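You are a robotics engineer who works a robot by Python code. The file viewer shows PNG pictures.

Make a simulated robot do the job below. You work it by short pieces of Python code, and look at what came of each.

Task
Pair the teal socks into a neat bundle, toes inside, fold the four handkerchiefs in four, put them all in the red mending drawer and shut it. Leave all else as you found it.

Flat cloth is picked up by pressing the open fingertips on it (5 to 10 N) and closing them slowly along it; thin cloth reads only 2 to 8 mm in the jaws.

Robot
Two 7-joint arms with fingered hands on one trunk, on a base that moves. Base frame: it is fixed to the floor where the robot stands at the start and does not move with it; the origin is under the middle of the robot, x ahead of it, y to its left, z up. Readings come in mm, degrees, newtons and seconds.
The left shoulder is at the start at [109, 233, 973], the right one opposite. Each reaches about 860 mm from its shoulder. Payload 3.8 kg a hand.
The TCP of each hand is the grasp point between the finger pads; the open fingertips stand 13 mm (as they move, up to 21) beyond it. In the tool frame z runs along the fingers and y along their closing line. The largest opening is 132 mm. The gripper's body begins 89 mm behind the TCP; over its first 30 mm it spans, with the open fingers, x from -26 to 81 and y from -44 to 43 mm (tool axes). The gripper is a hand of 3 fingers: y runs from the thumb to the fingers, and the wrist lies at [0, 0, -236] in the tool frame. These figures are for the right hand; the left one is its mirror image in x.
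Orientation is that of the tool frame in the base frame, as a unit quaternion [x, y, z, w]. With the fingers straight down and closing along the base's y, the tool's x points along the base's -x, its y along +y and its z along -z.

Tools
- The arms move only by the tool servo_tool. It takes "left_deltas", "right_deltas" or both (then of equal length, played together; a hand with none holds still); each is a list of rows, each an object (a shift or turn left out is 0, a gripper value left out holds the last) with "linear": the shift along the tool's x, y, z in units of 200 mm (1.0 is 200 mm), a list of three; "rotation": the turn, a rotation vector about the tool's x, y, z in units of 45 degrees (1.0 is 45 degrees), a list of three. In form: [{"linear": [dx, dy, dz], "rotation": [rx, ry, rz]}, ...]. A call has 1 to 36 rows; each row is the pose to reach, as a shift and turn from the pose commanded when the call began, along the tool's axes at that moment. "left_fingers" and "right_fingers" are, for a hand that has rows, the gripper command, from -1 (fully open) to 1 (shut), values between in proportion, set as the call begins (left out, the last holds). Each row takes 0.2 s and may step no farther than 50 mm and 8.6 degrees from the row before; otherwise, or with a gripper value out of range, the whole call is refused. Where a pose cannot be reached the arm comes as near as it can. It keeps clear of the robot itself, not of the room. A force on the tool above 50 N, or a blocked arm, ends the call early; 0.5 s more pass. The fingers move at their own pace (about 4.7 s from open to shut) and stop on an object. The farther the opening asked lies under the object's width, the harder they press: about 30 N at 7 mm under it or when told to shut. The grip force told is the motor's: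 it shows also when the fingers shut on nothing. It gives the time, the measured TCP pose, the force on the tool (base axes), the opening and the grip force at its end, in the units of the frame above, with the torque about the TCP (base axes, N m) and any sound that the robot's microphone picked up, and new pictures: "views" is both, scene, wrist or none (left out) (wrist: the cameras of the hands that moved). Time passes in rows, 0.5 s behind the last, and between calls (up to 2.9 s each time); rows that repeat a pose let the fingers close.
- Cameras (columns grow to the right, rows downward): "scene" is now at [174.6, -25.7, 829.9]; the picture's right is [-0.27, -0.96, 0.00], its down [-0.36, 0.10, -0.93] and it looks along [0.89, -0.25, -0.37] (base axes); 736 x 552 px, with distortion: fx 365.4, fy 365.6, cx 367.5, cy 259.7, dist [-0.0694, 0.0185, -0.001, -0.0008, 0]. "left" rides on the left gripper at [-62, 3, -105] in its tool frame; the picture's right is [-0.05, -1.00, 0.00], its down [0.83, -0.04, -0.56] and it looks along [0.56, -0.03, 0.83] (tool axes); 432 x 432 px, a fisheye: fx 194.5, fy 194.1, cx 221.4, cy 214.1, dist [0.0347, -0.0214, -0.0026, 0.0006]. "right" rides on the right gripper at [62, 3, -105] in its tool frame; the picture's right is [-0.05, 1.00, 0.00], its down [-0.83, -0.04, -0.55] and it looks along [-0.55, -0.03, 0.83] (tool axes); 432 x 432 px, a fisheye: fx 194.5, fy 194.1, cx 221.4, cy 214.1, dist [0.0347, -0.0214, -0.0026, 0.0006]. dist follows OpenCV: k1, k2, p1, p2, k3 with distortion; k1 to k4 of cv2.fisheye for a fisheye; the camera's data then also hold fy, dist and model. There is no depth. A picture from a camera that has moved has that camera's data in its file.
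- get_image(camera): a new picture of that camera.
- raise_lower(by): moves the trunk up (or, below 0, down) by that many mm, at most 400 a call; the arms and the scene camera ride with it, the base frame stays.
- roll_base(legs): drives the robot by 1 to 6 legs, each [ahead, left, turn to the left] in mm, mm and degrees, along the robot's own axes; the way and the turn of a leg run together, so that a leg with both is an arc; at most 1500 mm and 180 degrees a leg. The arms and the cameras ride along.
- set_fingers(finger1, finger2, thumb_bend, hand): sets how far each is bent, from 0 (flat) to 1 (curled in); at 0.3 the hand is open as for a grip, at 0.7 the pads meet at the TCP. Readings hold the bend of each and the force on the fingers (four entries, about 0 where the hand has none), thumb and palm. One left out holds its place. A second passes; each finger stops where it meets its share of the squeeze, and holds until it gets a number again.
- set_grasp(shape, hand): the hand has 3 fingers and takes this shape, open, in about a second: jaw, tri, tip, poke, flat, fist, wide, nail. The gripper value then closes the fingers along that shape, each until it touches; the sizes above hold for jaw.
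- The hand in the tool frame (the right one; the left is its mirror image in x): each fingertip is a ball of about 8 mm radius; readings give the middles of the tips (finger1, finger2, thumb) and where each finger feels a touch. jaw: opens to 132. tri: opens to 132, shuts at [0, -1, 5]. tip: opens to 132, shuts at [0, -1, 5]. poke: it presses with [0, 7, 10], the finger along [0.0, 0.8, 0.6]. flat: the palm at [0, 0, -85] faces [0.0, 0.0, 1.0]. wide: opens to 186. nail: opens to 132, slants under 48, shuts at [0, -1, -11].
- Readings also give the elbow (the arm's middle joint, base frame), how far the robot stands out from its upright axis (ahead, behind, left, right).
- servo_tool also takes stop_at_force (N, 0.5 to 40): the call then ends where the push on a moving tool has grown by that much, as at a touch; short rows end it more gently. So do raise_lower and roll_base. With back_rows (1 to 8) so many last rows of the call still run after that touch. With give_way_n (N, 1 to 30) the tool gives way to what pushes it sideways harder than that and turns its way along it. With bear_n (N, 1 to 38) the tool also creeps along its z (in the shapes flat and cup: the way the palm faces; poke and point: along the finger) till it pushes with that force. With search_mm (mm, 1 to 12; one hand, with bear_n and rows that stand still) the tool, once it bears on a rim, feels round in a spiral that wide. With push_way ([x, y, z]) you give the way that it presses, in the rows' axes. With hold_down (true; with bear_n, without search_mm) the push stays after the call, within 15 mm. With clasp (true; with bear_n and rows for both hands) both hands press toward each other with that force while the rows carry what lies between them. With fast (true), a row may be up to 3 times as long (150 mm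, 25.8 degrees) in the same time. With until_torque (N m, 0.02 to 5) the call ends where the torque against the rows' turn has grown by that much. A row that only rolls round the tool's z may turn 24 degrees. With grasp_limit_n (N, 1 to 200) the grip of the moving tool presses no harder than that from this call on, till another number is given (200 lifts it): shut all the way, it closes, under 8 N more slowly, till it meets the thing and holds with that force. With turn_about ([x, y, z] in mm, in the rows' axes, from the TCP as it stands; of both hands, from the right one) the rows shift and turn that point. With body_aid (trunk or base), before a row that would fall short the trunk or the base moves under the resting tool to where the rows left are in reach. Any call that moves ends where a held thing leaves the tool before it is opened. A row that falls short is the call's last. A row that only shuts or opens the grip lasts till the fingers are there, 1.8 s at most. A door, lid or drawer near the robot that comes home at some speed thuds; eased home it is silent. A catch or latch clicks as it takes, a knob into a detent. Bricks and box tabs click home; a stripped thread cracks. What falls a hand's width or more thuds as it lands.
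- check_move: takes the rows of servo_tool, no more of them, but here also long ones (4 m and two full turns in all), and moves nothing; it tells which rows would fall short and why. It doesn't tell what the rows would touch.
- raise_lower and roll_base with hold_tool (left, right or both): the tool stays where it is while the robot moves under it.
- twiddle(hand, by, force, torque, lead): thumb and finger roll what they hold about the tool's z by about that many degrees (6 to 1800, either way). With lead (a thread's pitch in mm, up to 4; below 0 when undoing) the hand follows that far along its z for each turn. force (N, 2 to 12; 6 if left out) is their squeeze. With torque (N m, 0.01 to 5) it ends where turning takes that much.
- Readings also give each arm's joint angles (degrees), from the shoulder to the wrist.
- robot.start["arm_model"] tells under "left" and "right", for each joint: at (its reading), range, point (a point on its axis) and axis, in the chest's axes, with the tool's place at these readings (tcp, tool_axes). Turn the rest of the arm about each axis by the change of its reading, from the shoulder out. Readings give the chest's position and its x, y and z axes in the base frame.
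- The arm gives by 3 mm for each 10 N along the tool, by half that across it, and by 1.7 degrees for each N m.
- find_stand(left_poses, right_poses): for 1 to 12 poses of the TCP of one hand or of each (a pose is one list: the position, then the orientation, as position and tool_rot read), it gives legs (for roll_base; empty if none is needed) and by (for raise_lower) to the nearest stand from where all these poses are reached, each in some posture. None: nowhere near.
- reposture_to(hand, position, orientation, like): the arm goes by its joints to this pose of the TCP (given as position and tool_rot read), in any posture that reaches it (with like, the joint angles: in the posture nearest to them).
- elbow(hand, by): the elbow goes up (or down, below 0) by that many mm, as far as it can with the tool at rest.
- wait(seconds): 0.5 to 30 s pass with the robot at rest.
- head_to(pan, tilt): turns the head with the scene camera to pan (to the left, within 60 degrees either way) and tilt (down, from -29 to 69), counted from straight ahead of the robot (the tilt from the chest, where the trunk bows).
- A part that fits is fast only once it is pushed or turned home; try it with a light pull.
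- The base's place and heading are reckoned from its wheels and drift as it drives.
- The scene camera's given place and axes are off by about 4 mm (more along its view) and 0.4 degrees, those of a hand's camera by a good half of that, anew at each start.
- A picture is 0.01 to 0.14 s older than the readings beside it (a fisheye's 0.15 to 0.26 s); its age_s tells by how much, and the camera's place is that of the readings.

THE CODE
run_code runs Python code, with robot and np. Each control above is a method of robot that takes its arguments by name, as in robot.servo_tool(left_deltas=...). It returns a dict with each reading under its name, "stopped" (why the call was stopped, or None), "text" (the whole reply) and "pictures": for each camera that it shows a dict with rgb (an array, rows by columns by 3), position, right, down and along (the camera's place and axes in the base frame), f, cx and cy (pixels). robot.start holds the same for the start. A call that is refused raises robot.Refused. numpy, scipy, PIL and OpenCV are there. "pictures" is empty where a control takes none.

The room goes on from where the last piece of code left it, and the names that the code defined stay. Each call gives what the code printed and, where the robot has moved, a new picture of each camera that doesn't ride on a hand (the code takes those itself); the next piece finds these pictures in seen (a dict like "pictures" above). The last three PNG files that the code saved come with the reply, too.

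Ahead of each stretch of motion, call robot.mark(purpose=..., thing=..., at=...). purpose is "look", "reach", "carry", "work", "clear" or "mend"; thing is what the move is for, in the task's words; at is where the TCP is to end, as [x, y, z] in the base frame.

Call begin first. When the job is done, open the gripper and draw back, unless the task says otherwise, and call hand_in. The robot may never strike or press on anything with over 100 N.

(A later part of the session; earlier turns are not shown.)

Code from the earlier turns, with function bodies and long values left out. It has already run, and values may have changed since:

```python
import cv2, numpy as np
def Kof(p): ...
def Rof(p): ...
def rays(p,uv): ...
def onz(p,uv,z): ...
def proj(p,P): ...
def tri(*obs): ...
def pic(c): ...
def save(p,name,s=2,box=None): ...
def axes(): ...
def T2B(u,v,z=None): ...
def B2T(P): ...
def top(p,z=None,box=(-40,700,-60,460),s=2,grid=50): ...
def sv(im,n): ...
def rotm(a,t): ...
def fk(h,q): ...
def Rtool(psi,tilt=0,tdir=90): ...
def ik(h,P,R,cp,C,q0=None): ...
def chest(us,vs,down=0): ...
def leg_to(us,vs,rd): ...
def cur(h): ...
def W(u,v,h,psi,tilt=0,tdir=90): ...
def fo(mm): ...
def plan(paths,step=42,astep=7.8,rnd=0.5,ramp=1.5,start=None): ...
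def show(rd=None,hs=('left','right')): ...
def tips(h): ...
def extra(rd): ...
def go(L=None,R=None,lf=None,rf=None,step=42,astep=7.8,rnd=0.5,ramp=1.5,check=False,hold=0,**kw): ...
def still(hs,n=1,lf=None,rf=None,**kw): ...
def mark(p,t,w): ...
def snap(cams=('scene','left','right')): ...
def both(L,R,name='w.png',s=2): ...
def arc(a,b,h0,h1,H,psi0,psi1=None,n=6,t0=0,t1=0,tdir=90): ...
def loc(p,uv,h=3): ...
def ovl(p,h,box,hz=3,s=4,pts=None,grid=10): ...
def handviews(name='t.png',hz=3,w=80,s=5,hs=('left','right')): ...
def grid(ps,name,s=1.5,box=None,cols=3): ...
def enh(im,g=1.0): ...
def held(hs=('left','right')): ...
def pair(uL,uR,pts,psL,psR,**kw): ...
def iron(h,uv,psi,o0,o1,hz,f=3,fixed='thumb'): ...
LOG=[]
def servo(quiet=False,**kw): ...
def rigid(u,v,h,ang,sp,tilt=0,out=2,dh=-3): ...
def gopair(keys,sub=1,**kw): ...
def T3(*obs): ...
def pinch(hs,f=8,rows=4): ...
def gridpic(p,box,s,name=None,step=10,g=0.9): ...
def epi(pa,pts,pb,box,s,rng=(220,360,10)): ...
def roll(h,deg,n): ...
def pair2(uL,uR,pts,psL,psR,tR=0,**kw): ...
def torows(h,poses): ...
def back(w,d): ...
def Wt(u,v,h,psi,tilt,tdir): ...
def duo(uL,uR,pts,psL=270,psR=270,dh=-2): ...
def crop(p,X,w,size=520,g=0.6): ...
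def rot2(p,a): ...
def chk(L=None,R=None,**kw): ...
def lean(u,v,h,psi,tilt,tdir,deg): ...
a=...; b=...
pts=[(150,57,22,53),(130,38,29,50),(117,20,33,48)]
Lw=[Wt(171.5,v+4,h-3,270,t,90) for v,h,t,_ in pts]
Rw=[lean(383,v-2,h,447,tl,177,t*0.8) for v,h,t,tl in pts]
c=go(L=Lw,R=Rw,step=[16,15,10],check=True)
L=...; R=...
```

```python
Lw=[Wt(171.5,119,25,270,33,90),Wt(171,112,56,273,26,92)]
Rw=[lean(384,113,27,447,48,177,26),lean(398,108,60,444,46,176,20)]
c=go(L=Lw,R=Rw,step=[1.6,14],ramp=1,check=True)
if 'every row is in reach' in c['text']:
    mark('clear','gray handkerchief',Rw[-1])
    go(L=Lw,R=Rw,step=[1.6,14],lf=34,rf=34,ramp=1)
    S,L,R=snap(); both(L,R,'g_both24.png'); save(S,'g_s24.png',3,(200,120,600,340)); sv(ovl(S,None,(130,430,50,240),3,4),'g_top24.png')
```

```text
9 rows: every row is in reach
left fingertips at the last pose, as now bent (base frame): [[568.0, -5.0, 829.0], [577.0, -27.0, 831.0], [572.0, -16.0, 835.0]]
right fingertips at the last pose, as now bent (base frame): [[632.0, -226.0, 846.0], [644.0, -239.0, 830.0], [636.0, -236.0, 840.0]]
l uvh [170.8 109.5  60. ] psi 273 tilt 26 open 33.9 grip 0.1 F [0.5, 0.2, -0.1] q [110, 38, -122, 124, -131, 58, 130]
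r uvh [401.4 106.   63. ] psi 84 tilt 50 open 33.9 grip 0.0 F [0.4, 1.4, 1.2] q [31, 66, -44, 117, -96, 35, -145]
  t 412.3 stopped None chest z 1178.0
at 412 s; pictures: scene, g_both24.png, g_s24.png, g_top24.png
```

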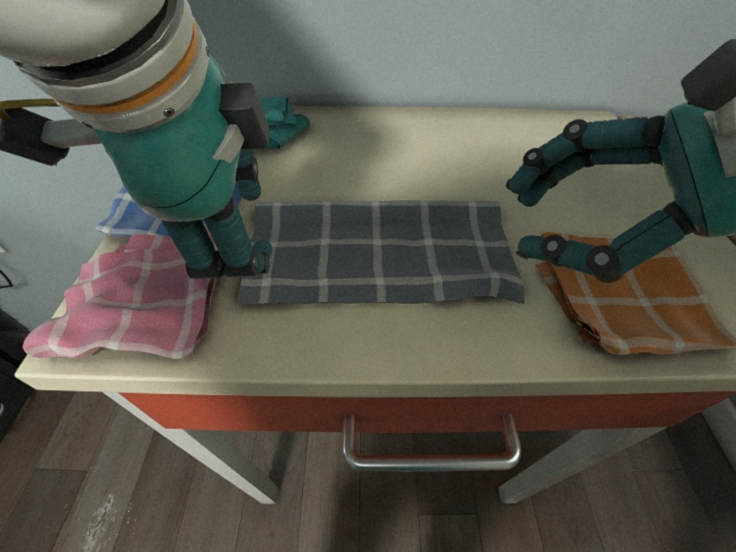

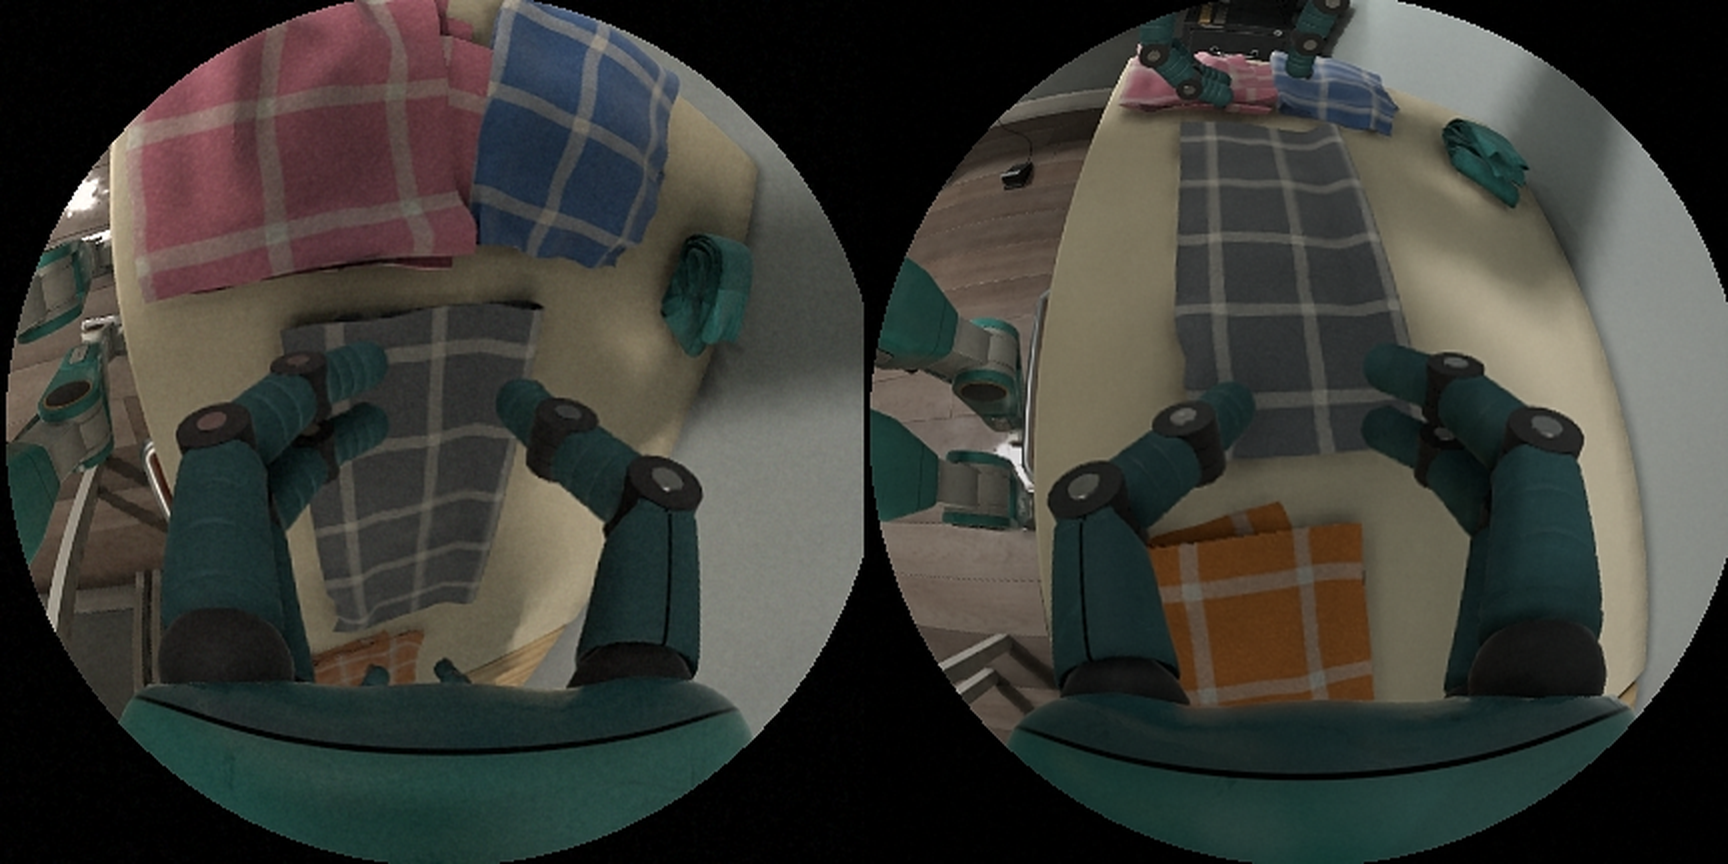

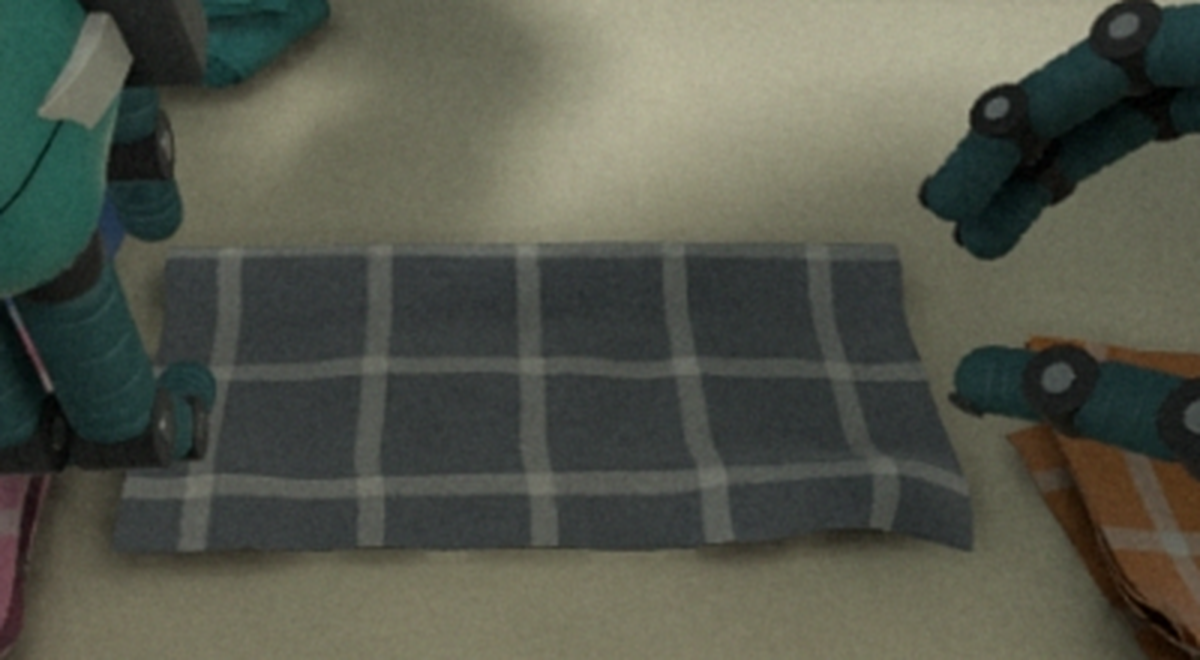

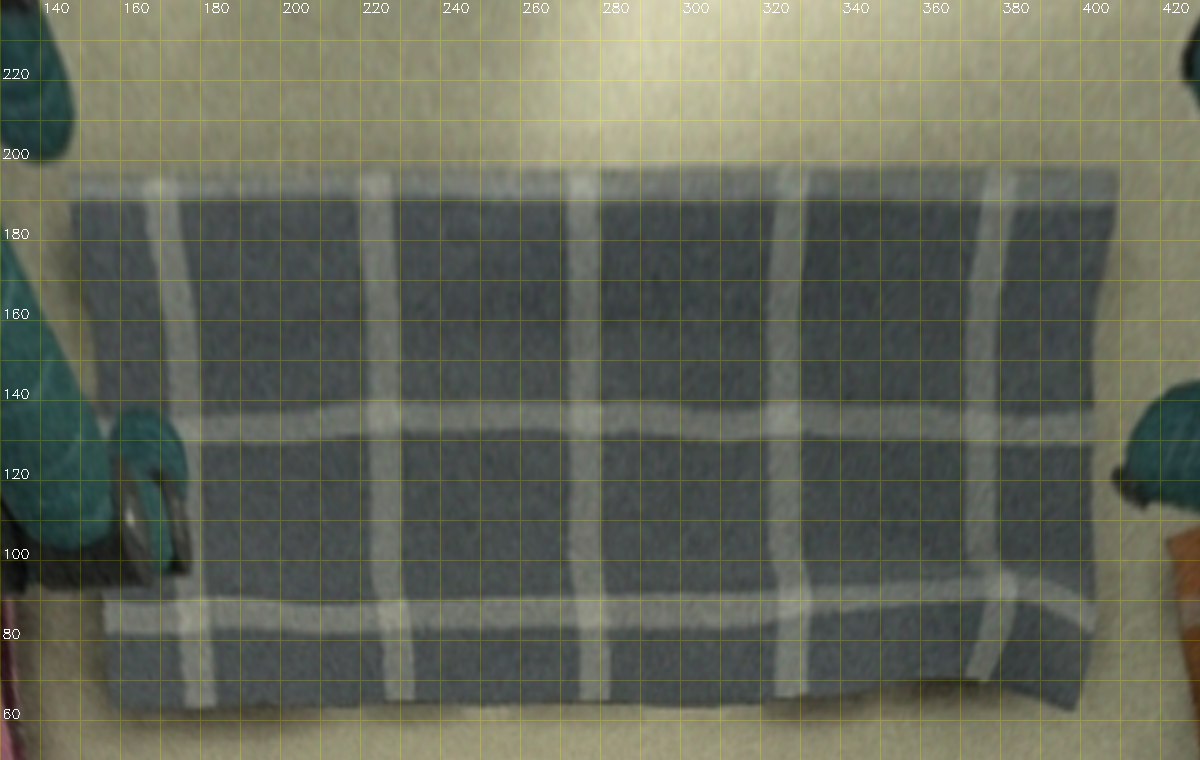

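```python
a=W(279,90,48,360,4,90); b=W(281,172,52,360,4,270)
Lw=[W(222,90,66,318,13,92),a]; Rw=[W(350,150,72,402,26,178),b]
c=go(L=Lw,R=Rw,check=True)
if 'every row is in reach' in c['text']:
    mark('reach','gray handkerchief',a)
    go(L=Lw,R=Rw)
    handviews('g_hv25.png',4,80,4)
    S,L,R=snap(); both(L,R,'g_both25.png')
```

```text
16 rows: every row is in reach
left fingertips at the last pose, as now bent (base frame): [[582.0, -152.0, 820.0], [605.0, -146.0, 821.0], [579.0, -99.0, 822.0]]
right fingertips at the last pose, as now bent (base frame): [[684.0, -125.0, 824.0], [661.0, -131.0, 825.0], [659.0, -79.0, 824.0]]
l uvh [278.4  90.6  48.3] psi 0 tilt 4 open 33.9 grip 0.0 F [-0.2, 0.0, 0.1] q [67, 23, -62, 100, -122, 98, 172]
r uvh [282.  172.3  51.4] psi 360 tilt 4 open 33.9 grip 0.1 F [-0.2, 0.1, 0.9] q [74, 22, -60, 76, -111, 95, -27]
  t 416.1 stopped None chest z 1177.9
at 416 s; pictures: scene, g_hv25.png, g_both25.png
```

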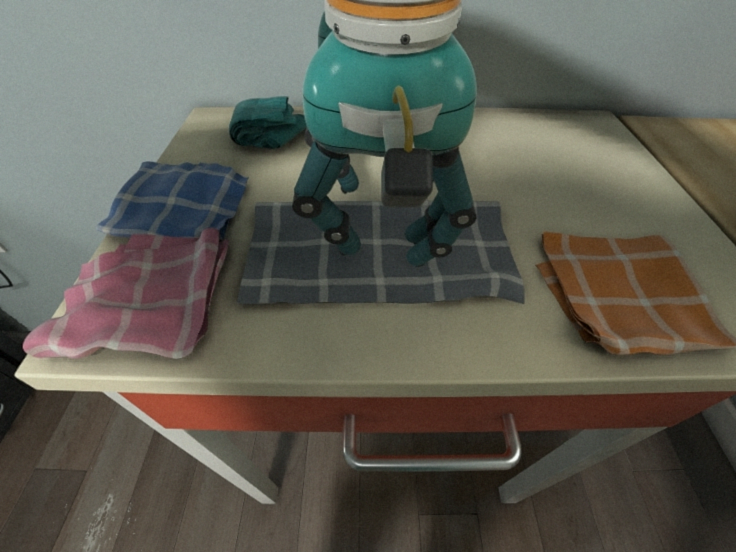

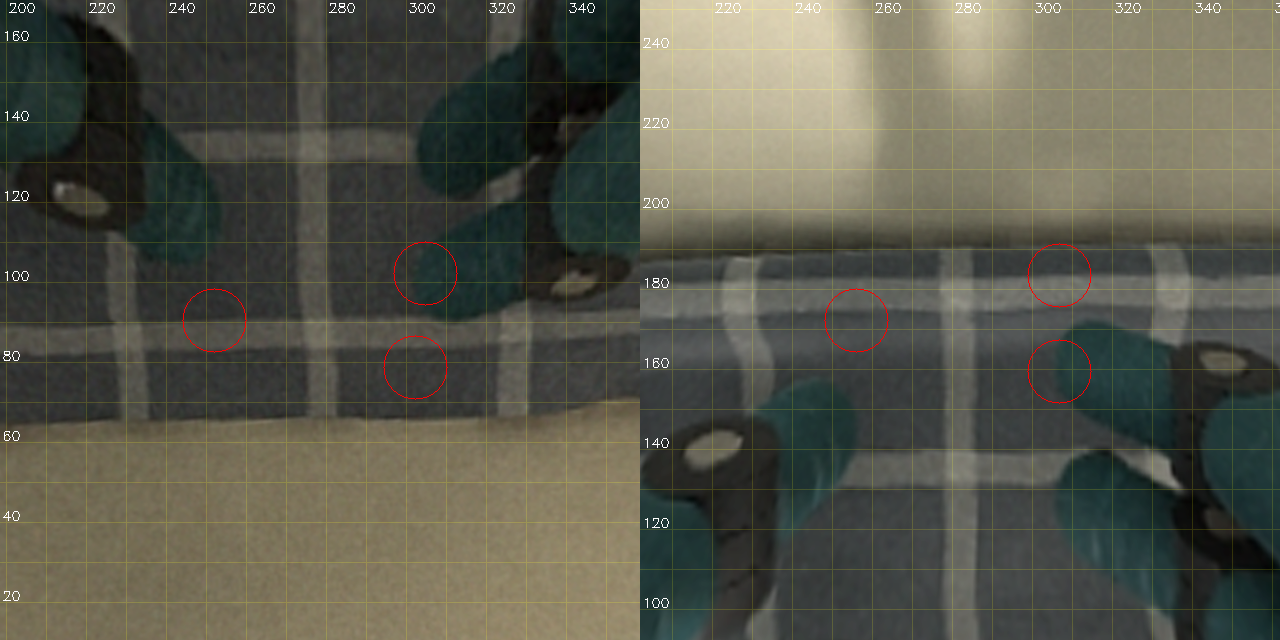

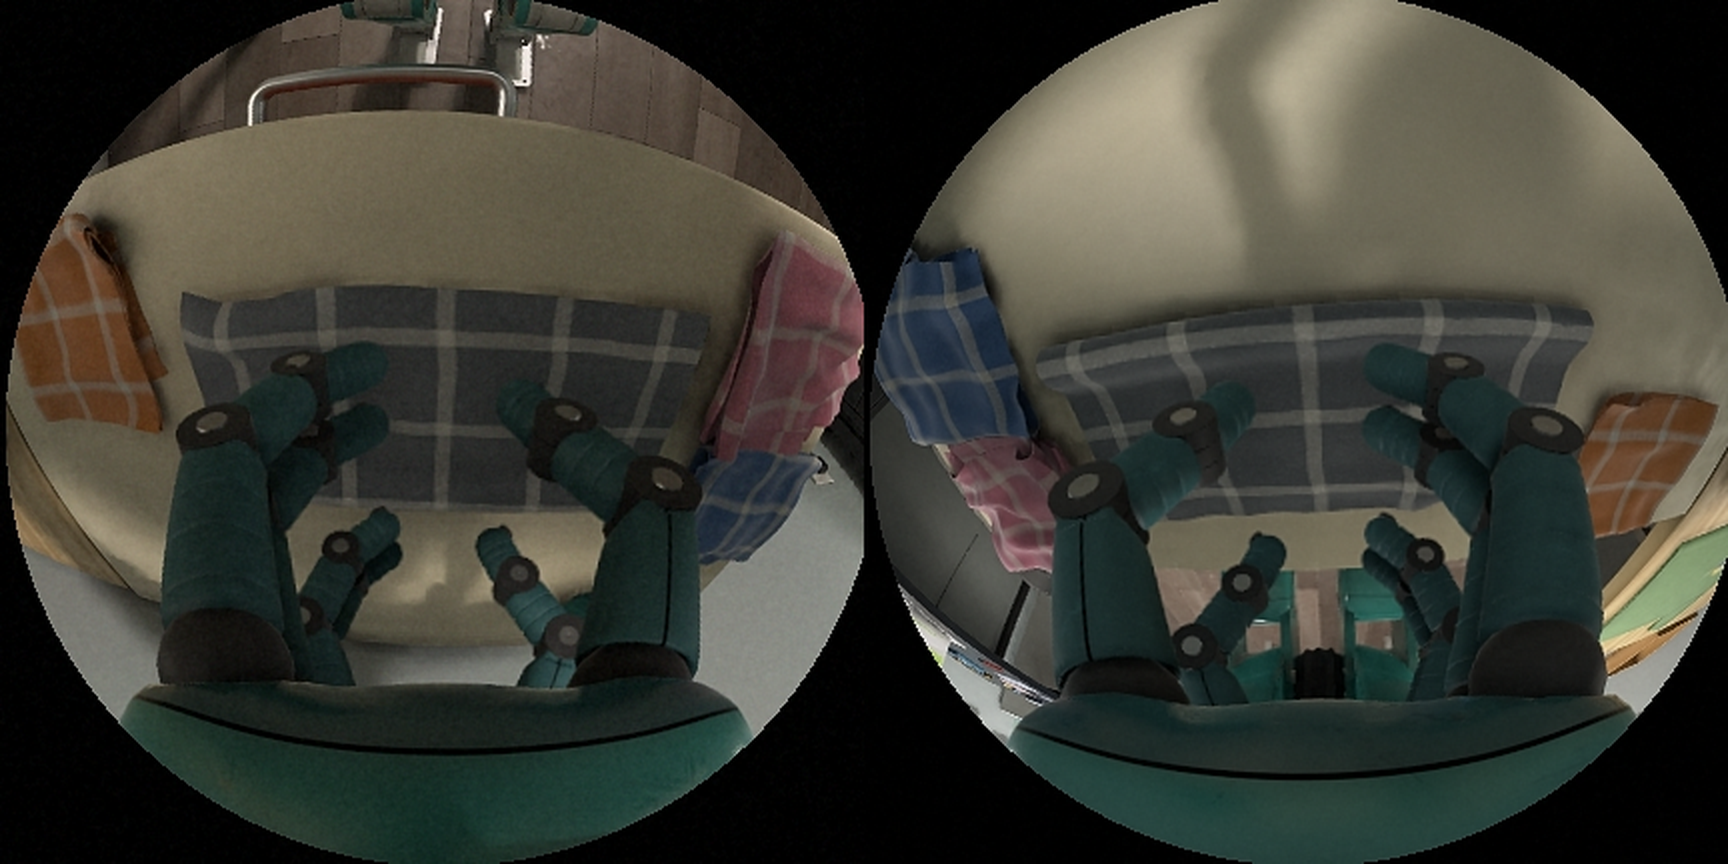

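```python
import inspect
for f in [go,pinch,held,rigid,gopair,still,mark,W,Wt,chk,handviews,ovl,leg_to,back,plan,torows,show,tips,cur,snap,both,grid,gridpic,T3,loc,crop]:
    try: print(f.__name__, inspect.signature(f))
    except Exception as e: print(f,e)
show()
S,L,R=snap()
both(L,R,'a.png')
save(S,'s.png',1)
print(LOG[-6:])
```

```text
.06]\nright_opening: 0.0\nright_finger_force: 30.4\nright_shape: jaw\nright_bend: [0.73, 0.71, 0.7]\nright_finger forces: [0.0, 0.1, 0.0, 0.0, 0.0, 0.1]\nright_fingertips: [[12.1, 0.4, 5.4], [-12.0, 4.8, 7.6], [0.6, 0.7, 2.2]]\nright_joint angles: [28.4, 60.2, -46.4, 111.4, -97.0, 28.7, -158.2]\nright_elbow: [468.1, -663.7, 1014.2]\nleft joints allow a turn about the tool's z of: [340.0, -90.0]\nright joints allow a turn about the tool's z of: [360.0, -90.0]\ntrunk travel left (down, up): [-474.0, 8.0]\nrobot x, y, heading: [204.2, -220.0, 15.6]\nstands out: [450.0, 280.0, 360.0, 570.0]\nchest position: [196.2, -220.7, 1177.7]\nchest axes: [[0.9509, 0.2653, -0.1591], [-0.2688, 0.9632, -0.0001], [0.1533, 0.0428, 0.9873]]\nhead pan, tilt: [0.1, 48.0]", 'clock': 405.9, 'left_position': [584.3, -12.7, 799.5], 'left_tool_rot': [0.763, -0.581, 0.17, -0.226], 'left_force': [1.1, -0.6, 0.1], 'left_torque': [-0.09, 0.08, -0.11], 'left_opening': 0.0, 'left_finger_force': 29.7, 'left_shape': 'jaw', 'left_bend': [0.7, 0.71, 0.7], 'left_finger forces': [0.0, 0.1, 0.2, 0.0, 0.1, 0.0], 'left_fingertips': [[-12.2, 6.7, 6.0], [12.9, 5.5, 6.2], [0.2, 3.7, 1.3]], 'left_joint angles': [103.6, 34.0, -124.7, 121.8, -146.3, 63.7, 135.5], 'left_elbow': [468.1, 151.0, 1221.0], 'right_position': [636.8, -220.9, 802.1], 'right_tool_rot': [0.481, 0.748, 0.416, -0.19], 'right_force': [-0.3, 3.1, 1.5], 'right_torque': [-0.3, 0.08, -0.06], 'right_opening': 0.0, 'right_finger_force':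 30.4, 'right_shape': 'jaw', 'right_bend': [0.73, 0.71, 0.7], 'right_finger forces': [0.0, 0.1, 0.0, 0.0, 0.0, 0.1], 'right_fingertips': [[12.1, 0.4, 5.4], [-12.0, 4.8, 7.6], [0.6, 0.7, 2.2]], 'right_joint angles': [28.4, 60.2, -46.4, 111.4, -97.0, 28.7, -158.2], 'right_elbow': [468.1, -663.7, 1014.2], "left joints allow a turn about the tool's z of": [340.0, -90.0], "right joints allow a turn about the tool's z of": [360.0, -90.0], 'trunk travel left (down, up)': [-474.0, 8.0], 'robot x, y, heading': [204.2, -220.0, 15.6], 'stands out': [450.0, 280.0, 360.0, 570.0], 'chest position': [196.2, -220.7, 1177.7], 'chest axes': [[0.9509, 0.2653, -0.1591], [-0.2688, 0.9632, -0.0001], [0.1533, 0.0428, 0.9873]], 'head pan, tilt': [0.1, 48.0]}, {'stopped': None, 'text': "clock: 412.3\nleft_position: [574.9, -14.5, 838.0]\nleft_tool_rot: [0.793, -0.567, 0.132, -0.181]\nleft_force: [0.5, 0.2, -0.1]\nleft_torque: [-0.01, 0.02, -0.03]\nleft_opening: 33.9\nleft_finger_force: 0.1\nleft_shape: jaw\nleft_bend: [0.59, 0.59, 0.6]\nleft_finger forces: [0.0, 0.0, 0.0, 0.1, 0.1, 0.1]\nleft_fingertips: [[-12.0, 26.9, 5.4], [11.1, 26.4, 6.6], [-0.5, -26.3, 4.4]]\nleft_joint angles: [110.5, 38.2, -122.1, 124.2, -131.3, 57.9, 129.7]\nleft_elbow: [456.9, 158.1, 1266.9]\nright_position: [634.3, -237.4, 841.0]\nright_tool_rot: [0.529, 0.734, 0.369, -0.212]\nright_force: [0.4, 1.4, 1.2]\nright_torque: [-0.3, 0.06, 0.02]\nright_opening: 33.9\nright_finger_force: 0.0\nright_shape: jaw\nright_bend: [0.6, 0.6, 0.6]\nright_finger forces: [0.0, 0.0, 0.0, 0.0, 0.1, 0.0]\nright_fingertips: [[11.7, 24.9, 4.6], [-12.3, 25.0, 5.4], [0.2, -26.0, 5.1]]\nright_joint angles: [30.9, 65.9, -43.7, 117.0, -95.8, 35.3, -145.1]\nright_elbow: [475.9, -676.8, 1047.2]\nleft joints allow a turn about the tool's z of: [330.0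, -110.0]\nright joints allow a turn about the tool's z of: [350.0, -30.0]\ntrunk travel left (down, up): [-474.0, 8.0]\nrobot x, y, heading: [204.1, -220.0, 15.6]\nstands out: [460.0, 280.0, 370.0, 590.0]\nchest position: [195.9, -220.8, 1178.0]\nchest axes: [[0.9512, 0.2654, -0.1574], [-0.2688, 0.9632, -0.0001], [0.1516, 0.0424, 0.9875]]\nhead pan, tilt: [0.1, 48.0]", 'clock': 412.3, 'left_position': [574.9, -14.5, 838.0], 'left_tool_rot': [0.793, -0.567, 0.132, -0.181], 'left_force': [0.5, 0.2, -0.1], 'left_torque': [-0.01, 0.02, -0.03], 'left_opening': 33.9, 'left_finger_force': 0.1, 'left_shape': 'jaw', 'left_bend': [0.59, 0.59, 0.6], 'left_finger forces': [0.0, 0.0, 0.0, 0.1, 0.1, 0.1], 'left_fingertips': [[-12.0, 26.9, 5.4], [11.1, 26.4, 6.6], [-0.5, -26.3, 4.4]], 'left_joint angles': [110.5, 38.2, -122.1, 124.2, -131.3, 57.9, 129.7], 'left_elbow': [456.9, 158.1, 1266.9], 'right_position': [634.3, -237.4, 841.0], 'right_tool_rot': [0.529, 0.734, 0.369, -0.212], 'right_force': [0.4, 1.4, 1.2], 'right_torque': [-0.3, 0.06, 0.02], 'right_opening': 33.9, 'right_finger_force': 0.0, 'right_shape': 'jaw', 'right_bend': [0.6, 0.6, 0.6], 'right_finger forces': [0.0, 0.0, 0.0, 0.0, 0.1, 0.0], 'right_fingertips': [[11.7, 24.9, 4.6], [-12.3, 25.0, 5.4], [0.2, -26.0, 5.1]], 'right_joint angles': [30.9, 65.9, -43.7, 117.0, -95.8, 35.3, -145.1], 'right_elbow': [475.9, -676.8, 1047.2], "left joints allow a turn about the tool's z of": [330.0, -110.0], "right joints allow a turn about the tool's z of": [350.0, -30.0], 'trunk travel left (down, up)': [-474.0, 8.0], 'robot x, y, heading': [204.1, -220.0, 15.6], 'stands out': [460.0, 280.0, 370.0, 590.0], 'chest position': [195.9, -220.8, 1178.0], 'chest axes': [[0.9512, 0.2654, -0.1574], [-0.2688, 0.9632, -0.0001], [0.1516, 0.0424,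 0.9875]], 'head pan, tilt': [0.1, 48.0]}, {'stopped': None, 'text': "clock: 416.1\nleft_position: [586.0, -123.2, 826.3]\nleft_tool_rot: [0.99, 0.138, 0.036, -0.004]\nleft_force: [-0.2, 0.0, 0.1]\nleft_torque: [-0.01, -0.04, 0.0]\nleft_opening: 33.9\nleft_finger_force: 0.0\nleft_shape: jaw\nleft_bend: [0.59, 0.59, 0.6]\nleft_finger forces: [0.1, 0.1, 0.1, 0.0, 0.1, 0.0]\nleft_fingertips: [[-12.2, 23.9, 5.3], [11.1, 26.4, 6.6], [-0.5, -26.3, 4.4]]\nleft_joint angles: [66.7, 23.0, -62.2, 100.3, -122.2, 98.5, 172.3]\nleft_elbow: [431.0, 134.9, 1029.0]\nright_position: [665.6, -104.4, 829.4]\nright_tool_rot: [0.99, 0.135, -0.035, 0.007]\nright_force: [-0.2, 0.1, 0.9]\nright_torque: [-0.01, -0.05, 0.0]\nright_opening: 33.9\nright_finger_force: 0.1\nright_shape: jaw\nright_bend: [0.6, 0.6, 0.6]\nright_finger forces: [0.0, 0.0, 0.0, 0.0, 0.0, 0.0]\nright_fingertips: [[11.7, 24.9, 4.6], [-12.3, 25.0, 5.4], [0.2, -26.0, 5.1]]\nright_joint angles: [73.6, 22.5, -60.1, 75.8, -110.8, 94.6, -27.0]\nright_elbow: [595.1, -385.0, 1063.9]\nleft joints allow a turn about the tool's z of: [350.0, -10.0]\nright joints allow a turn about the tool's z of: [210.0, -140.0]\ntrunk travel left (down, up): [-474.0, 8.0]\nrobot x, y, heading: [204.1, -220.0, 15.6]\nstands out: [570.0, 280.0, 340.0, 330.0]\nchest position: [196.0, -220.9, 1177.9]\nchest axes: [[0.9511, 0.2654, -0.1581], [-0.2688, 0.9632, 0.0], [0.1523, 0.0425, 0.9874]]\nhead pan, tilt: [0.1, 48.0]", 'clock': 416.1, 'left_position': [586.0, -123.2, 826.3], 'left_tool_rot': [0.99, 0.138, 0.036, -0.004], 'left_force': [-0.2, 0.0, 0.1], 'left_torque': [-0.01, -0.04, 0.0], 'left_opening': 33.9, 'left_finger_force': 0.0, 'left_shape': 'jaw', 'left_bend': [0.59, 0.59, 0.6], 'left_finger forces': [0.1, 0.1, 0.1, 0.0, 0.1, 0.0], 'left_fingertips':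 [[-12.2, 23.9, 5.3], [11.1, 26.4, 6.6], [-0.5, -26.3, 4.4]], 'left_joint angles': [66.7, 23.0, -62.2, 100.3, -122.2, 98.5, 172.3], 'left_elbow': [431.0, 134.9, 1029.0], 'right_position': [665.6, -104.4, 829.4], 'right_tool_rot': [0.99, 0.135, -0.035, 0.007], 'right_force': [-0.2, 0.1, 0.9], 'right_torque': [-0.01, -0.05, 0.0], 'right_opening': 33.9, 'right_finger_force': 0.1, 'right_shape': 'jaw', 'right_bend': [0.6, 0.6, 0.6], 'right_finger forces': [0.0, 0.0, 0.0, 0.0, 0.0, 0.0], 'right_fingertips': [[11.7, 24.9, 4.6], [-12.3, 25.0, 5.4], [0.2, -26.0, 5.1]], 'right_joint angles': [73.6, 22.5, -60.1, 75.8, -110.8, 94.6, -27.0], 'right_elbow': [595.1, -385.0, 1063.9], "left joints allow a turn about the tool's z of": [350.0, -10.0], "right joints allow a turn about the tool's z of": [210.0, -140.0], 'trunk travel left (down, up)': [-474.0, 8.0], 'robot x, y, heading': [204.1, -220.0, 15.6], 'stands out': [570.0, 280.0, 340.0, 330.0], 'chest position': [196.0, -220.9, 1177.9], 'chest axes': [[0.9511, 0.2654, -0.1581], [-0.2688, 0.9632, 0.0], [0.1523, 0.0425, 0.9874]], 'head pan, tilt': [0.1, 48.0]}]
at 416 s; pictures: a.png, s.png
```

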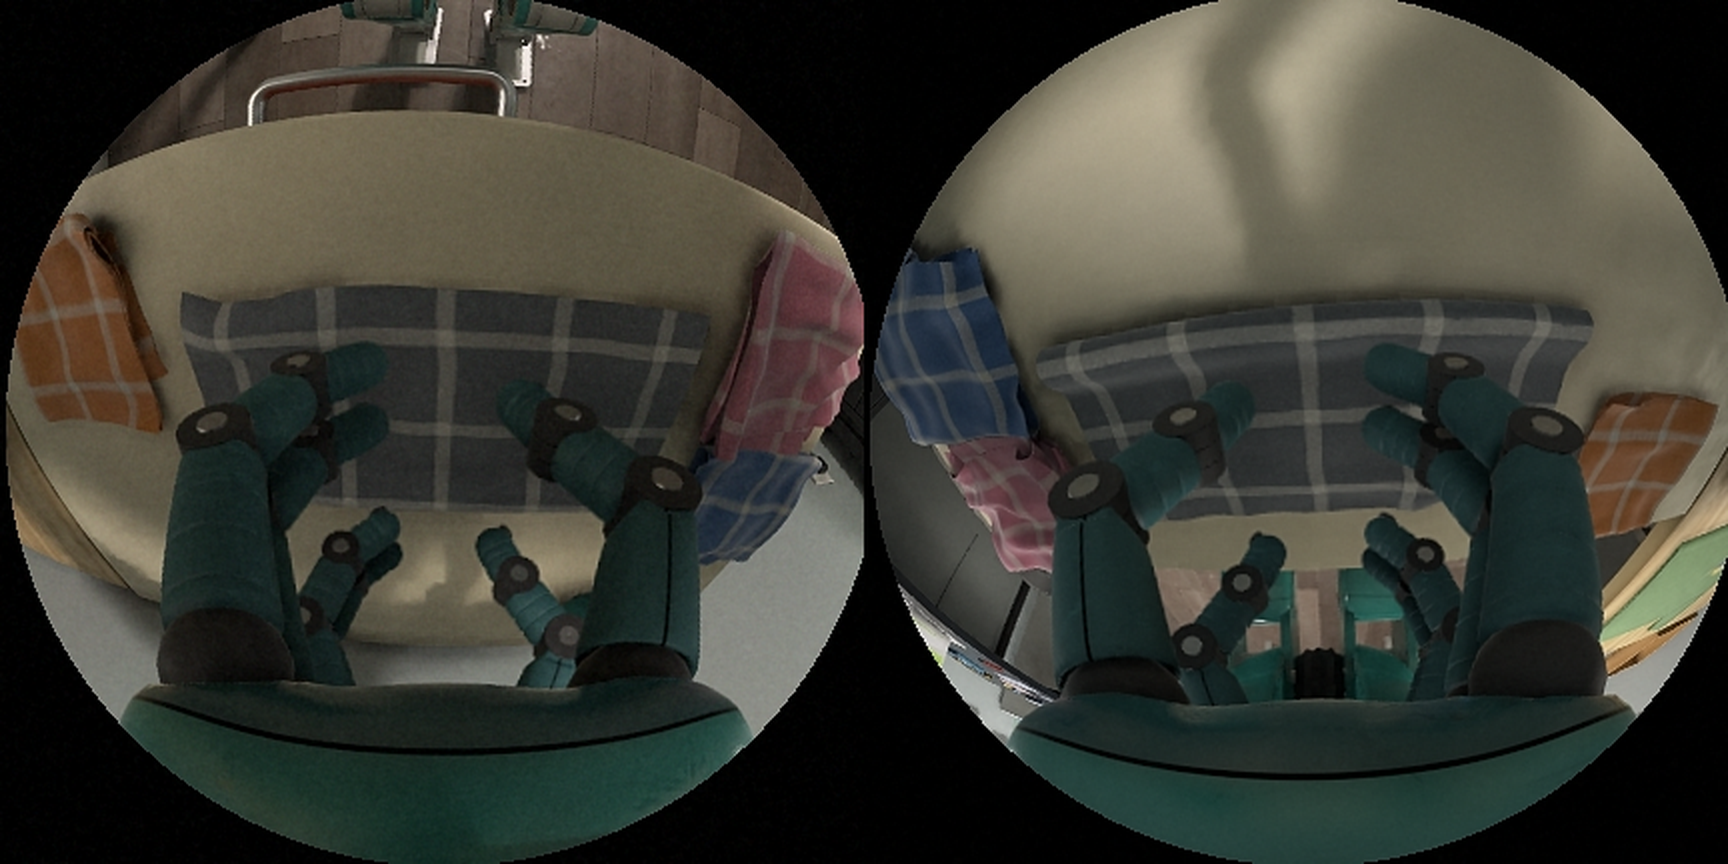

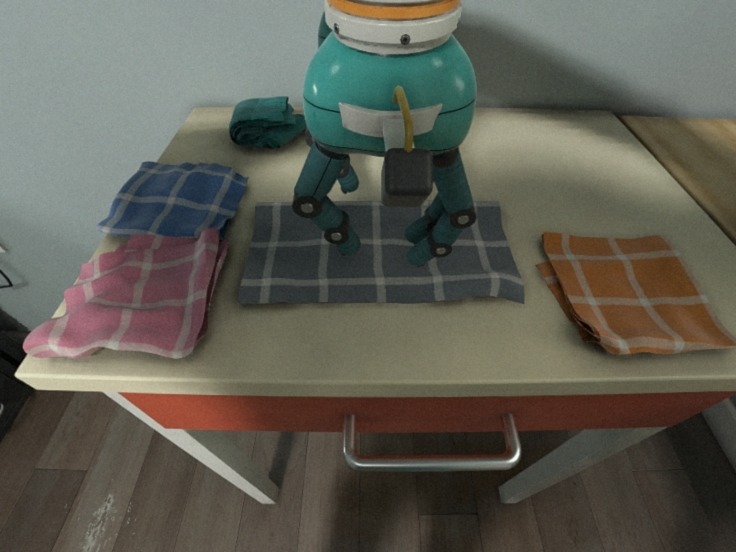

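```python
show()
print(W(280,95,19,360,4,90))
print(rigid(280,133,16,90,75,0,4))
print(cur('left'))
```

```text
l uvh [278.4  90.6  48.3] psi 0 tilt 4 open 33.9 grip 0.0 F [-0.2, 0.0, 0.1] q [67, 23, -62, 100, -122, 98, 172]
r uvh [282.  172.3  51.4] psi 360 tilt 4 open 33.9 grip 0.1 F [-0.2, 0.1, 0.9] q [74, 22, -60, 76, -111, 95, -27]
  t 416.1 stopped None chest z 1177.9
(array([ 590.6, -123.6,  797. ]), array([[ 1. ,  0.3,  0.1],
       [ 0.3, -1. ,  0. ],
       [ 0.1, -0. , -1. ]]))
[(array([ 591.1, -123.4,  791. ]), array([[ 1. ,  0.3,  0.1],
       [ 0.3, -1. ,  0. ],
       [ 0.1, -0. , -1. ]])), (array([ 663.3, -103. ,  794. ]), array([[ 1. ,  0.3, -0.1],
       [ 0.3, -1. , -0. ],
       [-0.1,  0. , -1. ]]))]
(array([ 586. , -123.2,  826.3]), array([[ 1. ,  0.3,  0.1],
       [ 0.3, -1. ,  0. ],
       [ 0.1,  0. , -1. ]]))
at 416 s; pictures: none, as the robot has not moved
```

```python
wl=W(280,95,19,360,4,90); wr=W(282.5,171,22,360,4,270)
go(L=[wl],R=[wr],step=16,check=True)
mark('reach','gray handkerchief',wl)
go(L=[wl],R=[wr],step=16)
ps=pinch(['left','right'],9)
grid(ps,'a.png',1.5,cols=2)
print(held())
```

```text
4 rows: every row is in reach
left fingertips at the last pose, as now bent (base frame): [[586.0, -152.0, 791.0], [610.0, -146.0, 792.0], [584.0, -99.0, 793.0]]
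right fingertips at the last pose, as now bent (base frame): [[683.0, -126.0, 794.0], [660.0, -132.0, 796.0], [657.0, -80.0, 795.0]]
l uvh [280.9  94.6  18.6] psi 360 tilt 4 open 33.9 grip 0.1 F [0.4, 0.3, 0.0] q [65, 22, -64, 97, -125, 95, 170]
r uvh [282.5 171.8  22. ] psi 360 tilt 4 open 33.9 grip 0.0 F [-0.1, 0.3, 0.9] q [72, 22, -62, 74, -112, 91, -28]
  t 417.4 stopped None chest z 1177.8
l uvh [281.7  96.3  13.3] psi 360 tilt 5 open 0.0 grip 29.9 F [1.7, 0.2, 7.4] q [65, 22, -65, 96, -126, 94, 170]
r uvh [282.3 170.5  17. ] psi 0 tilt 4 open 0.0 grip 30.0 F [-1.5, -0.8, 5.2] q [71, 22, -62, 74, -113, 91, -28]
  t 421.2 stopped None chest z 1177.6
None
at 421 s; pictures: scene, a.png
```

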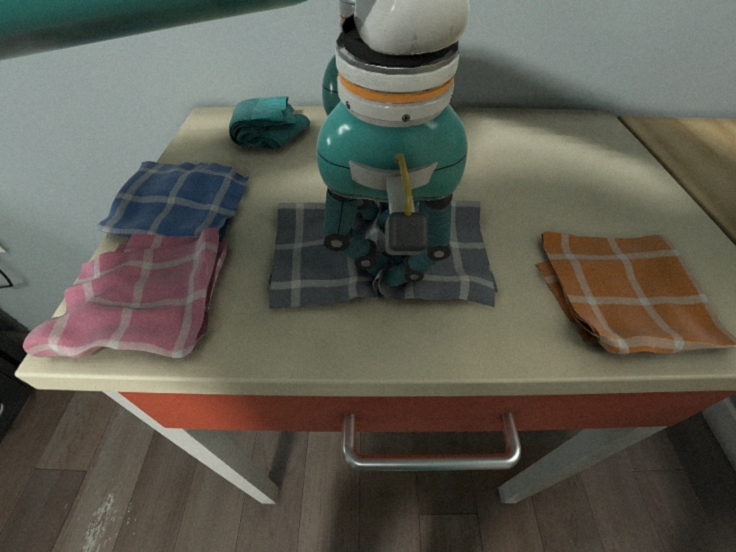

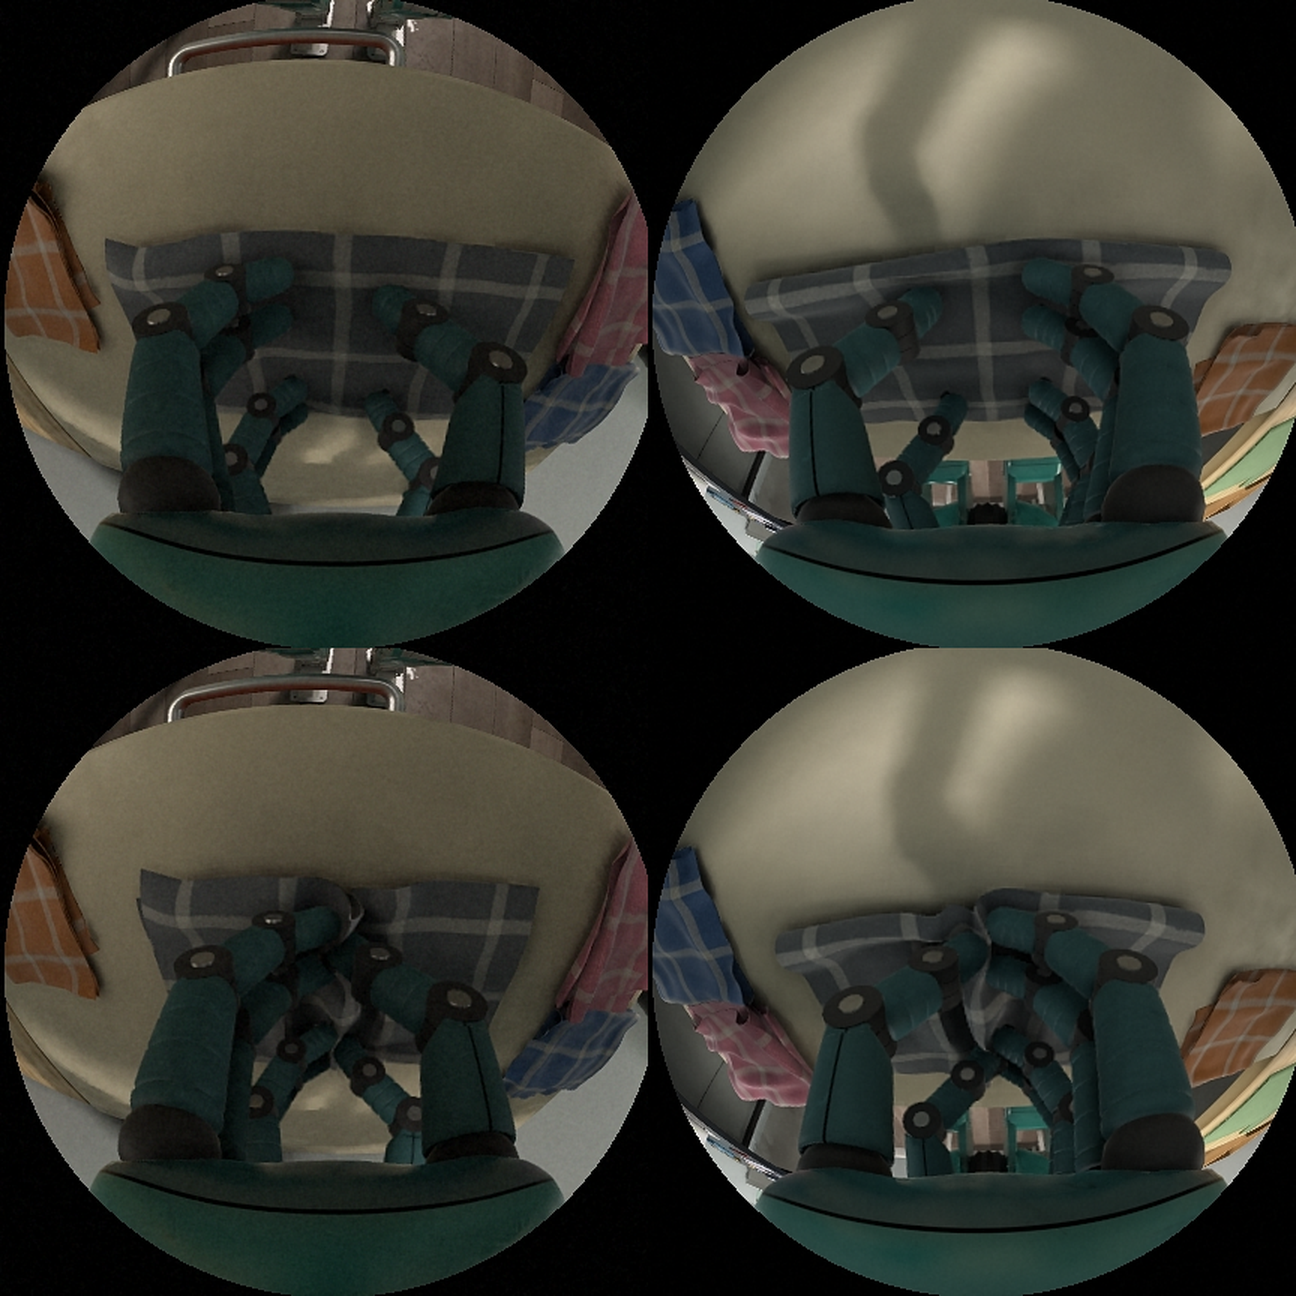

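```python
K=[(282,133.4,17,90,75,0,4),(282,133.4,25,90,75,0,4),(282,134,80,90,73,0,4),(282,136,138,80,73,0,4),(281,138,144,40,73,9,4),(280,140,134,0,73,25,4)]
gopair(K,step=[3,20,26,30,30],check=True)
```

```text
21 rows: every row is in reach
left fingertips at the last pose, as now bent (base frame): [[618.0, -65.0, 898.0], [626.0, -88.0, 898.0], [631.0, -74.0, 904.0]]
right fingertips at the last pose, as now bent (base frame): [[641.0, -159.0, 901.0], [637.0, -136.0, 901.0], [652.0, -144.0, 908.0]]
at 421 s; pictures: scene
```

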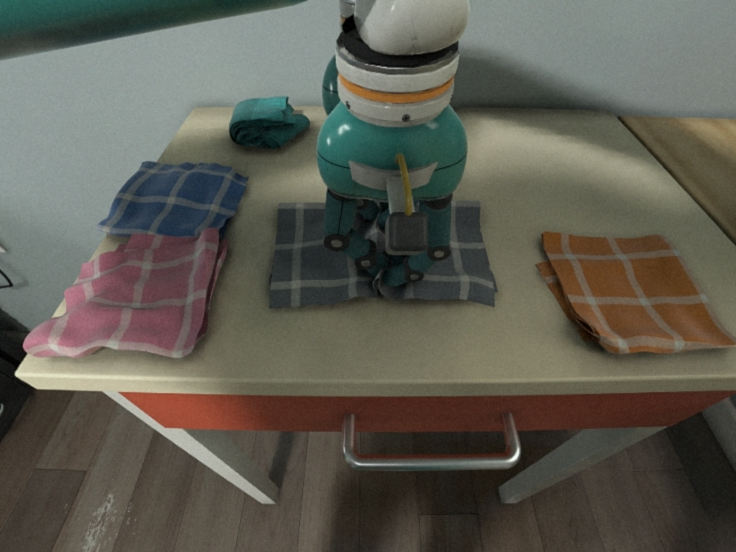

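```python
mark('work','gray handkerchief',rigid(*K[-1])[0])
gopair(K,step=[3,20,26,30,30])
S,L,R=snap(); both(L,R,'a.png'); save(S,'s.png',3,(200,50,560,330))
held()
```

```text
l uvh [242.4 139.8 126.6] psi 271 tilt 25 open 0.0 grip 30.0 F [1.2, 0.0, -0.2] q [82, 39, -74, 117, -126, 87, 95]
r uvh [316.5 141.2 130.8] psi 269 tilt 25 open 0.0 grip 30.1 F [0.4, 1.0, 0.7] q [64, 36, -55, 120, -135, 100, 81]
  t 425.9 stopped None chest z 1177.7
at 426 s; pictures: scene, a.png, s.png
```

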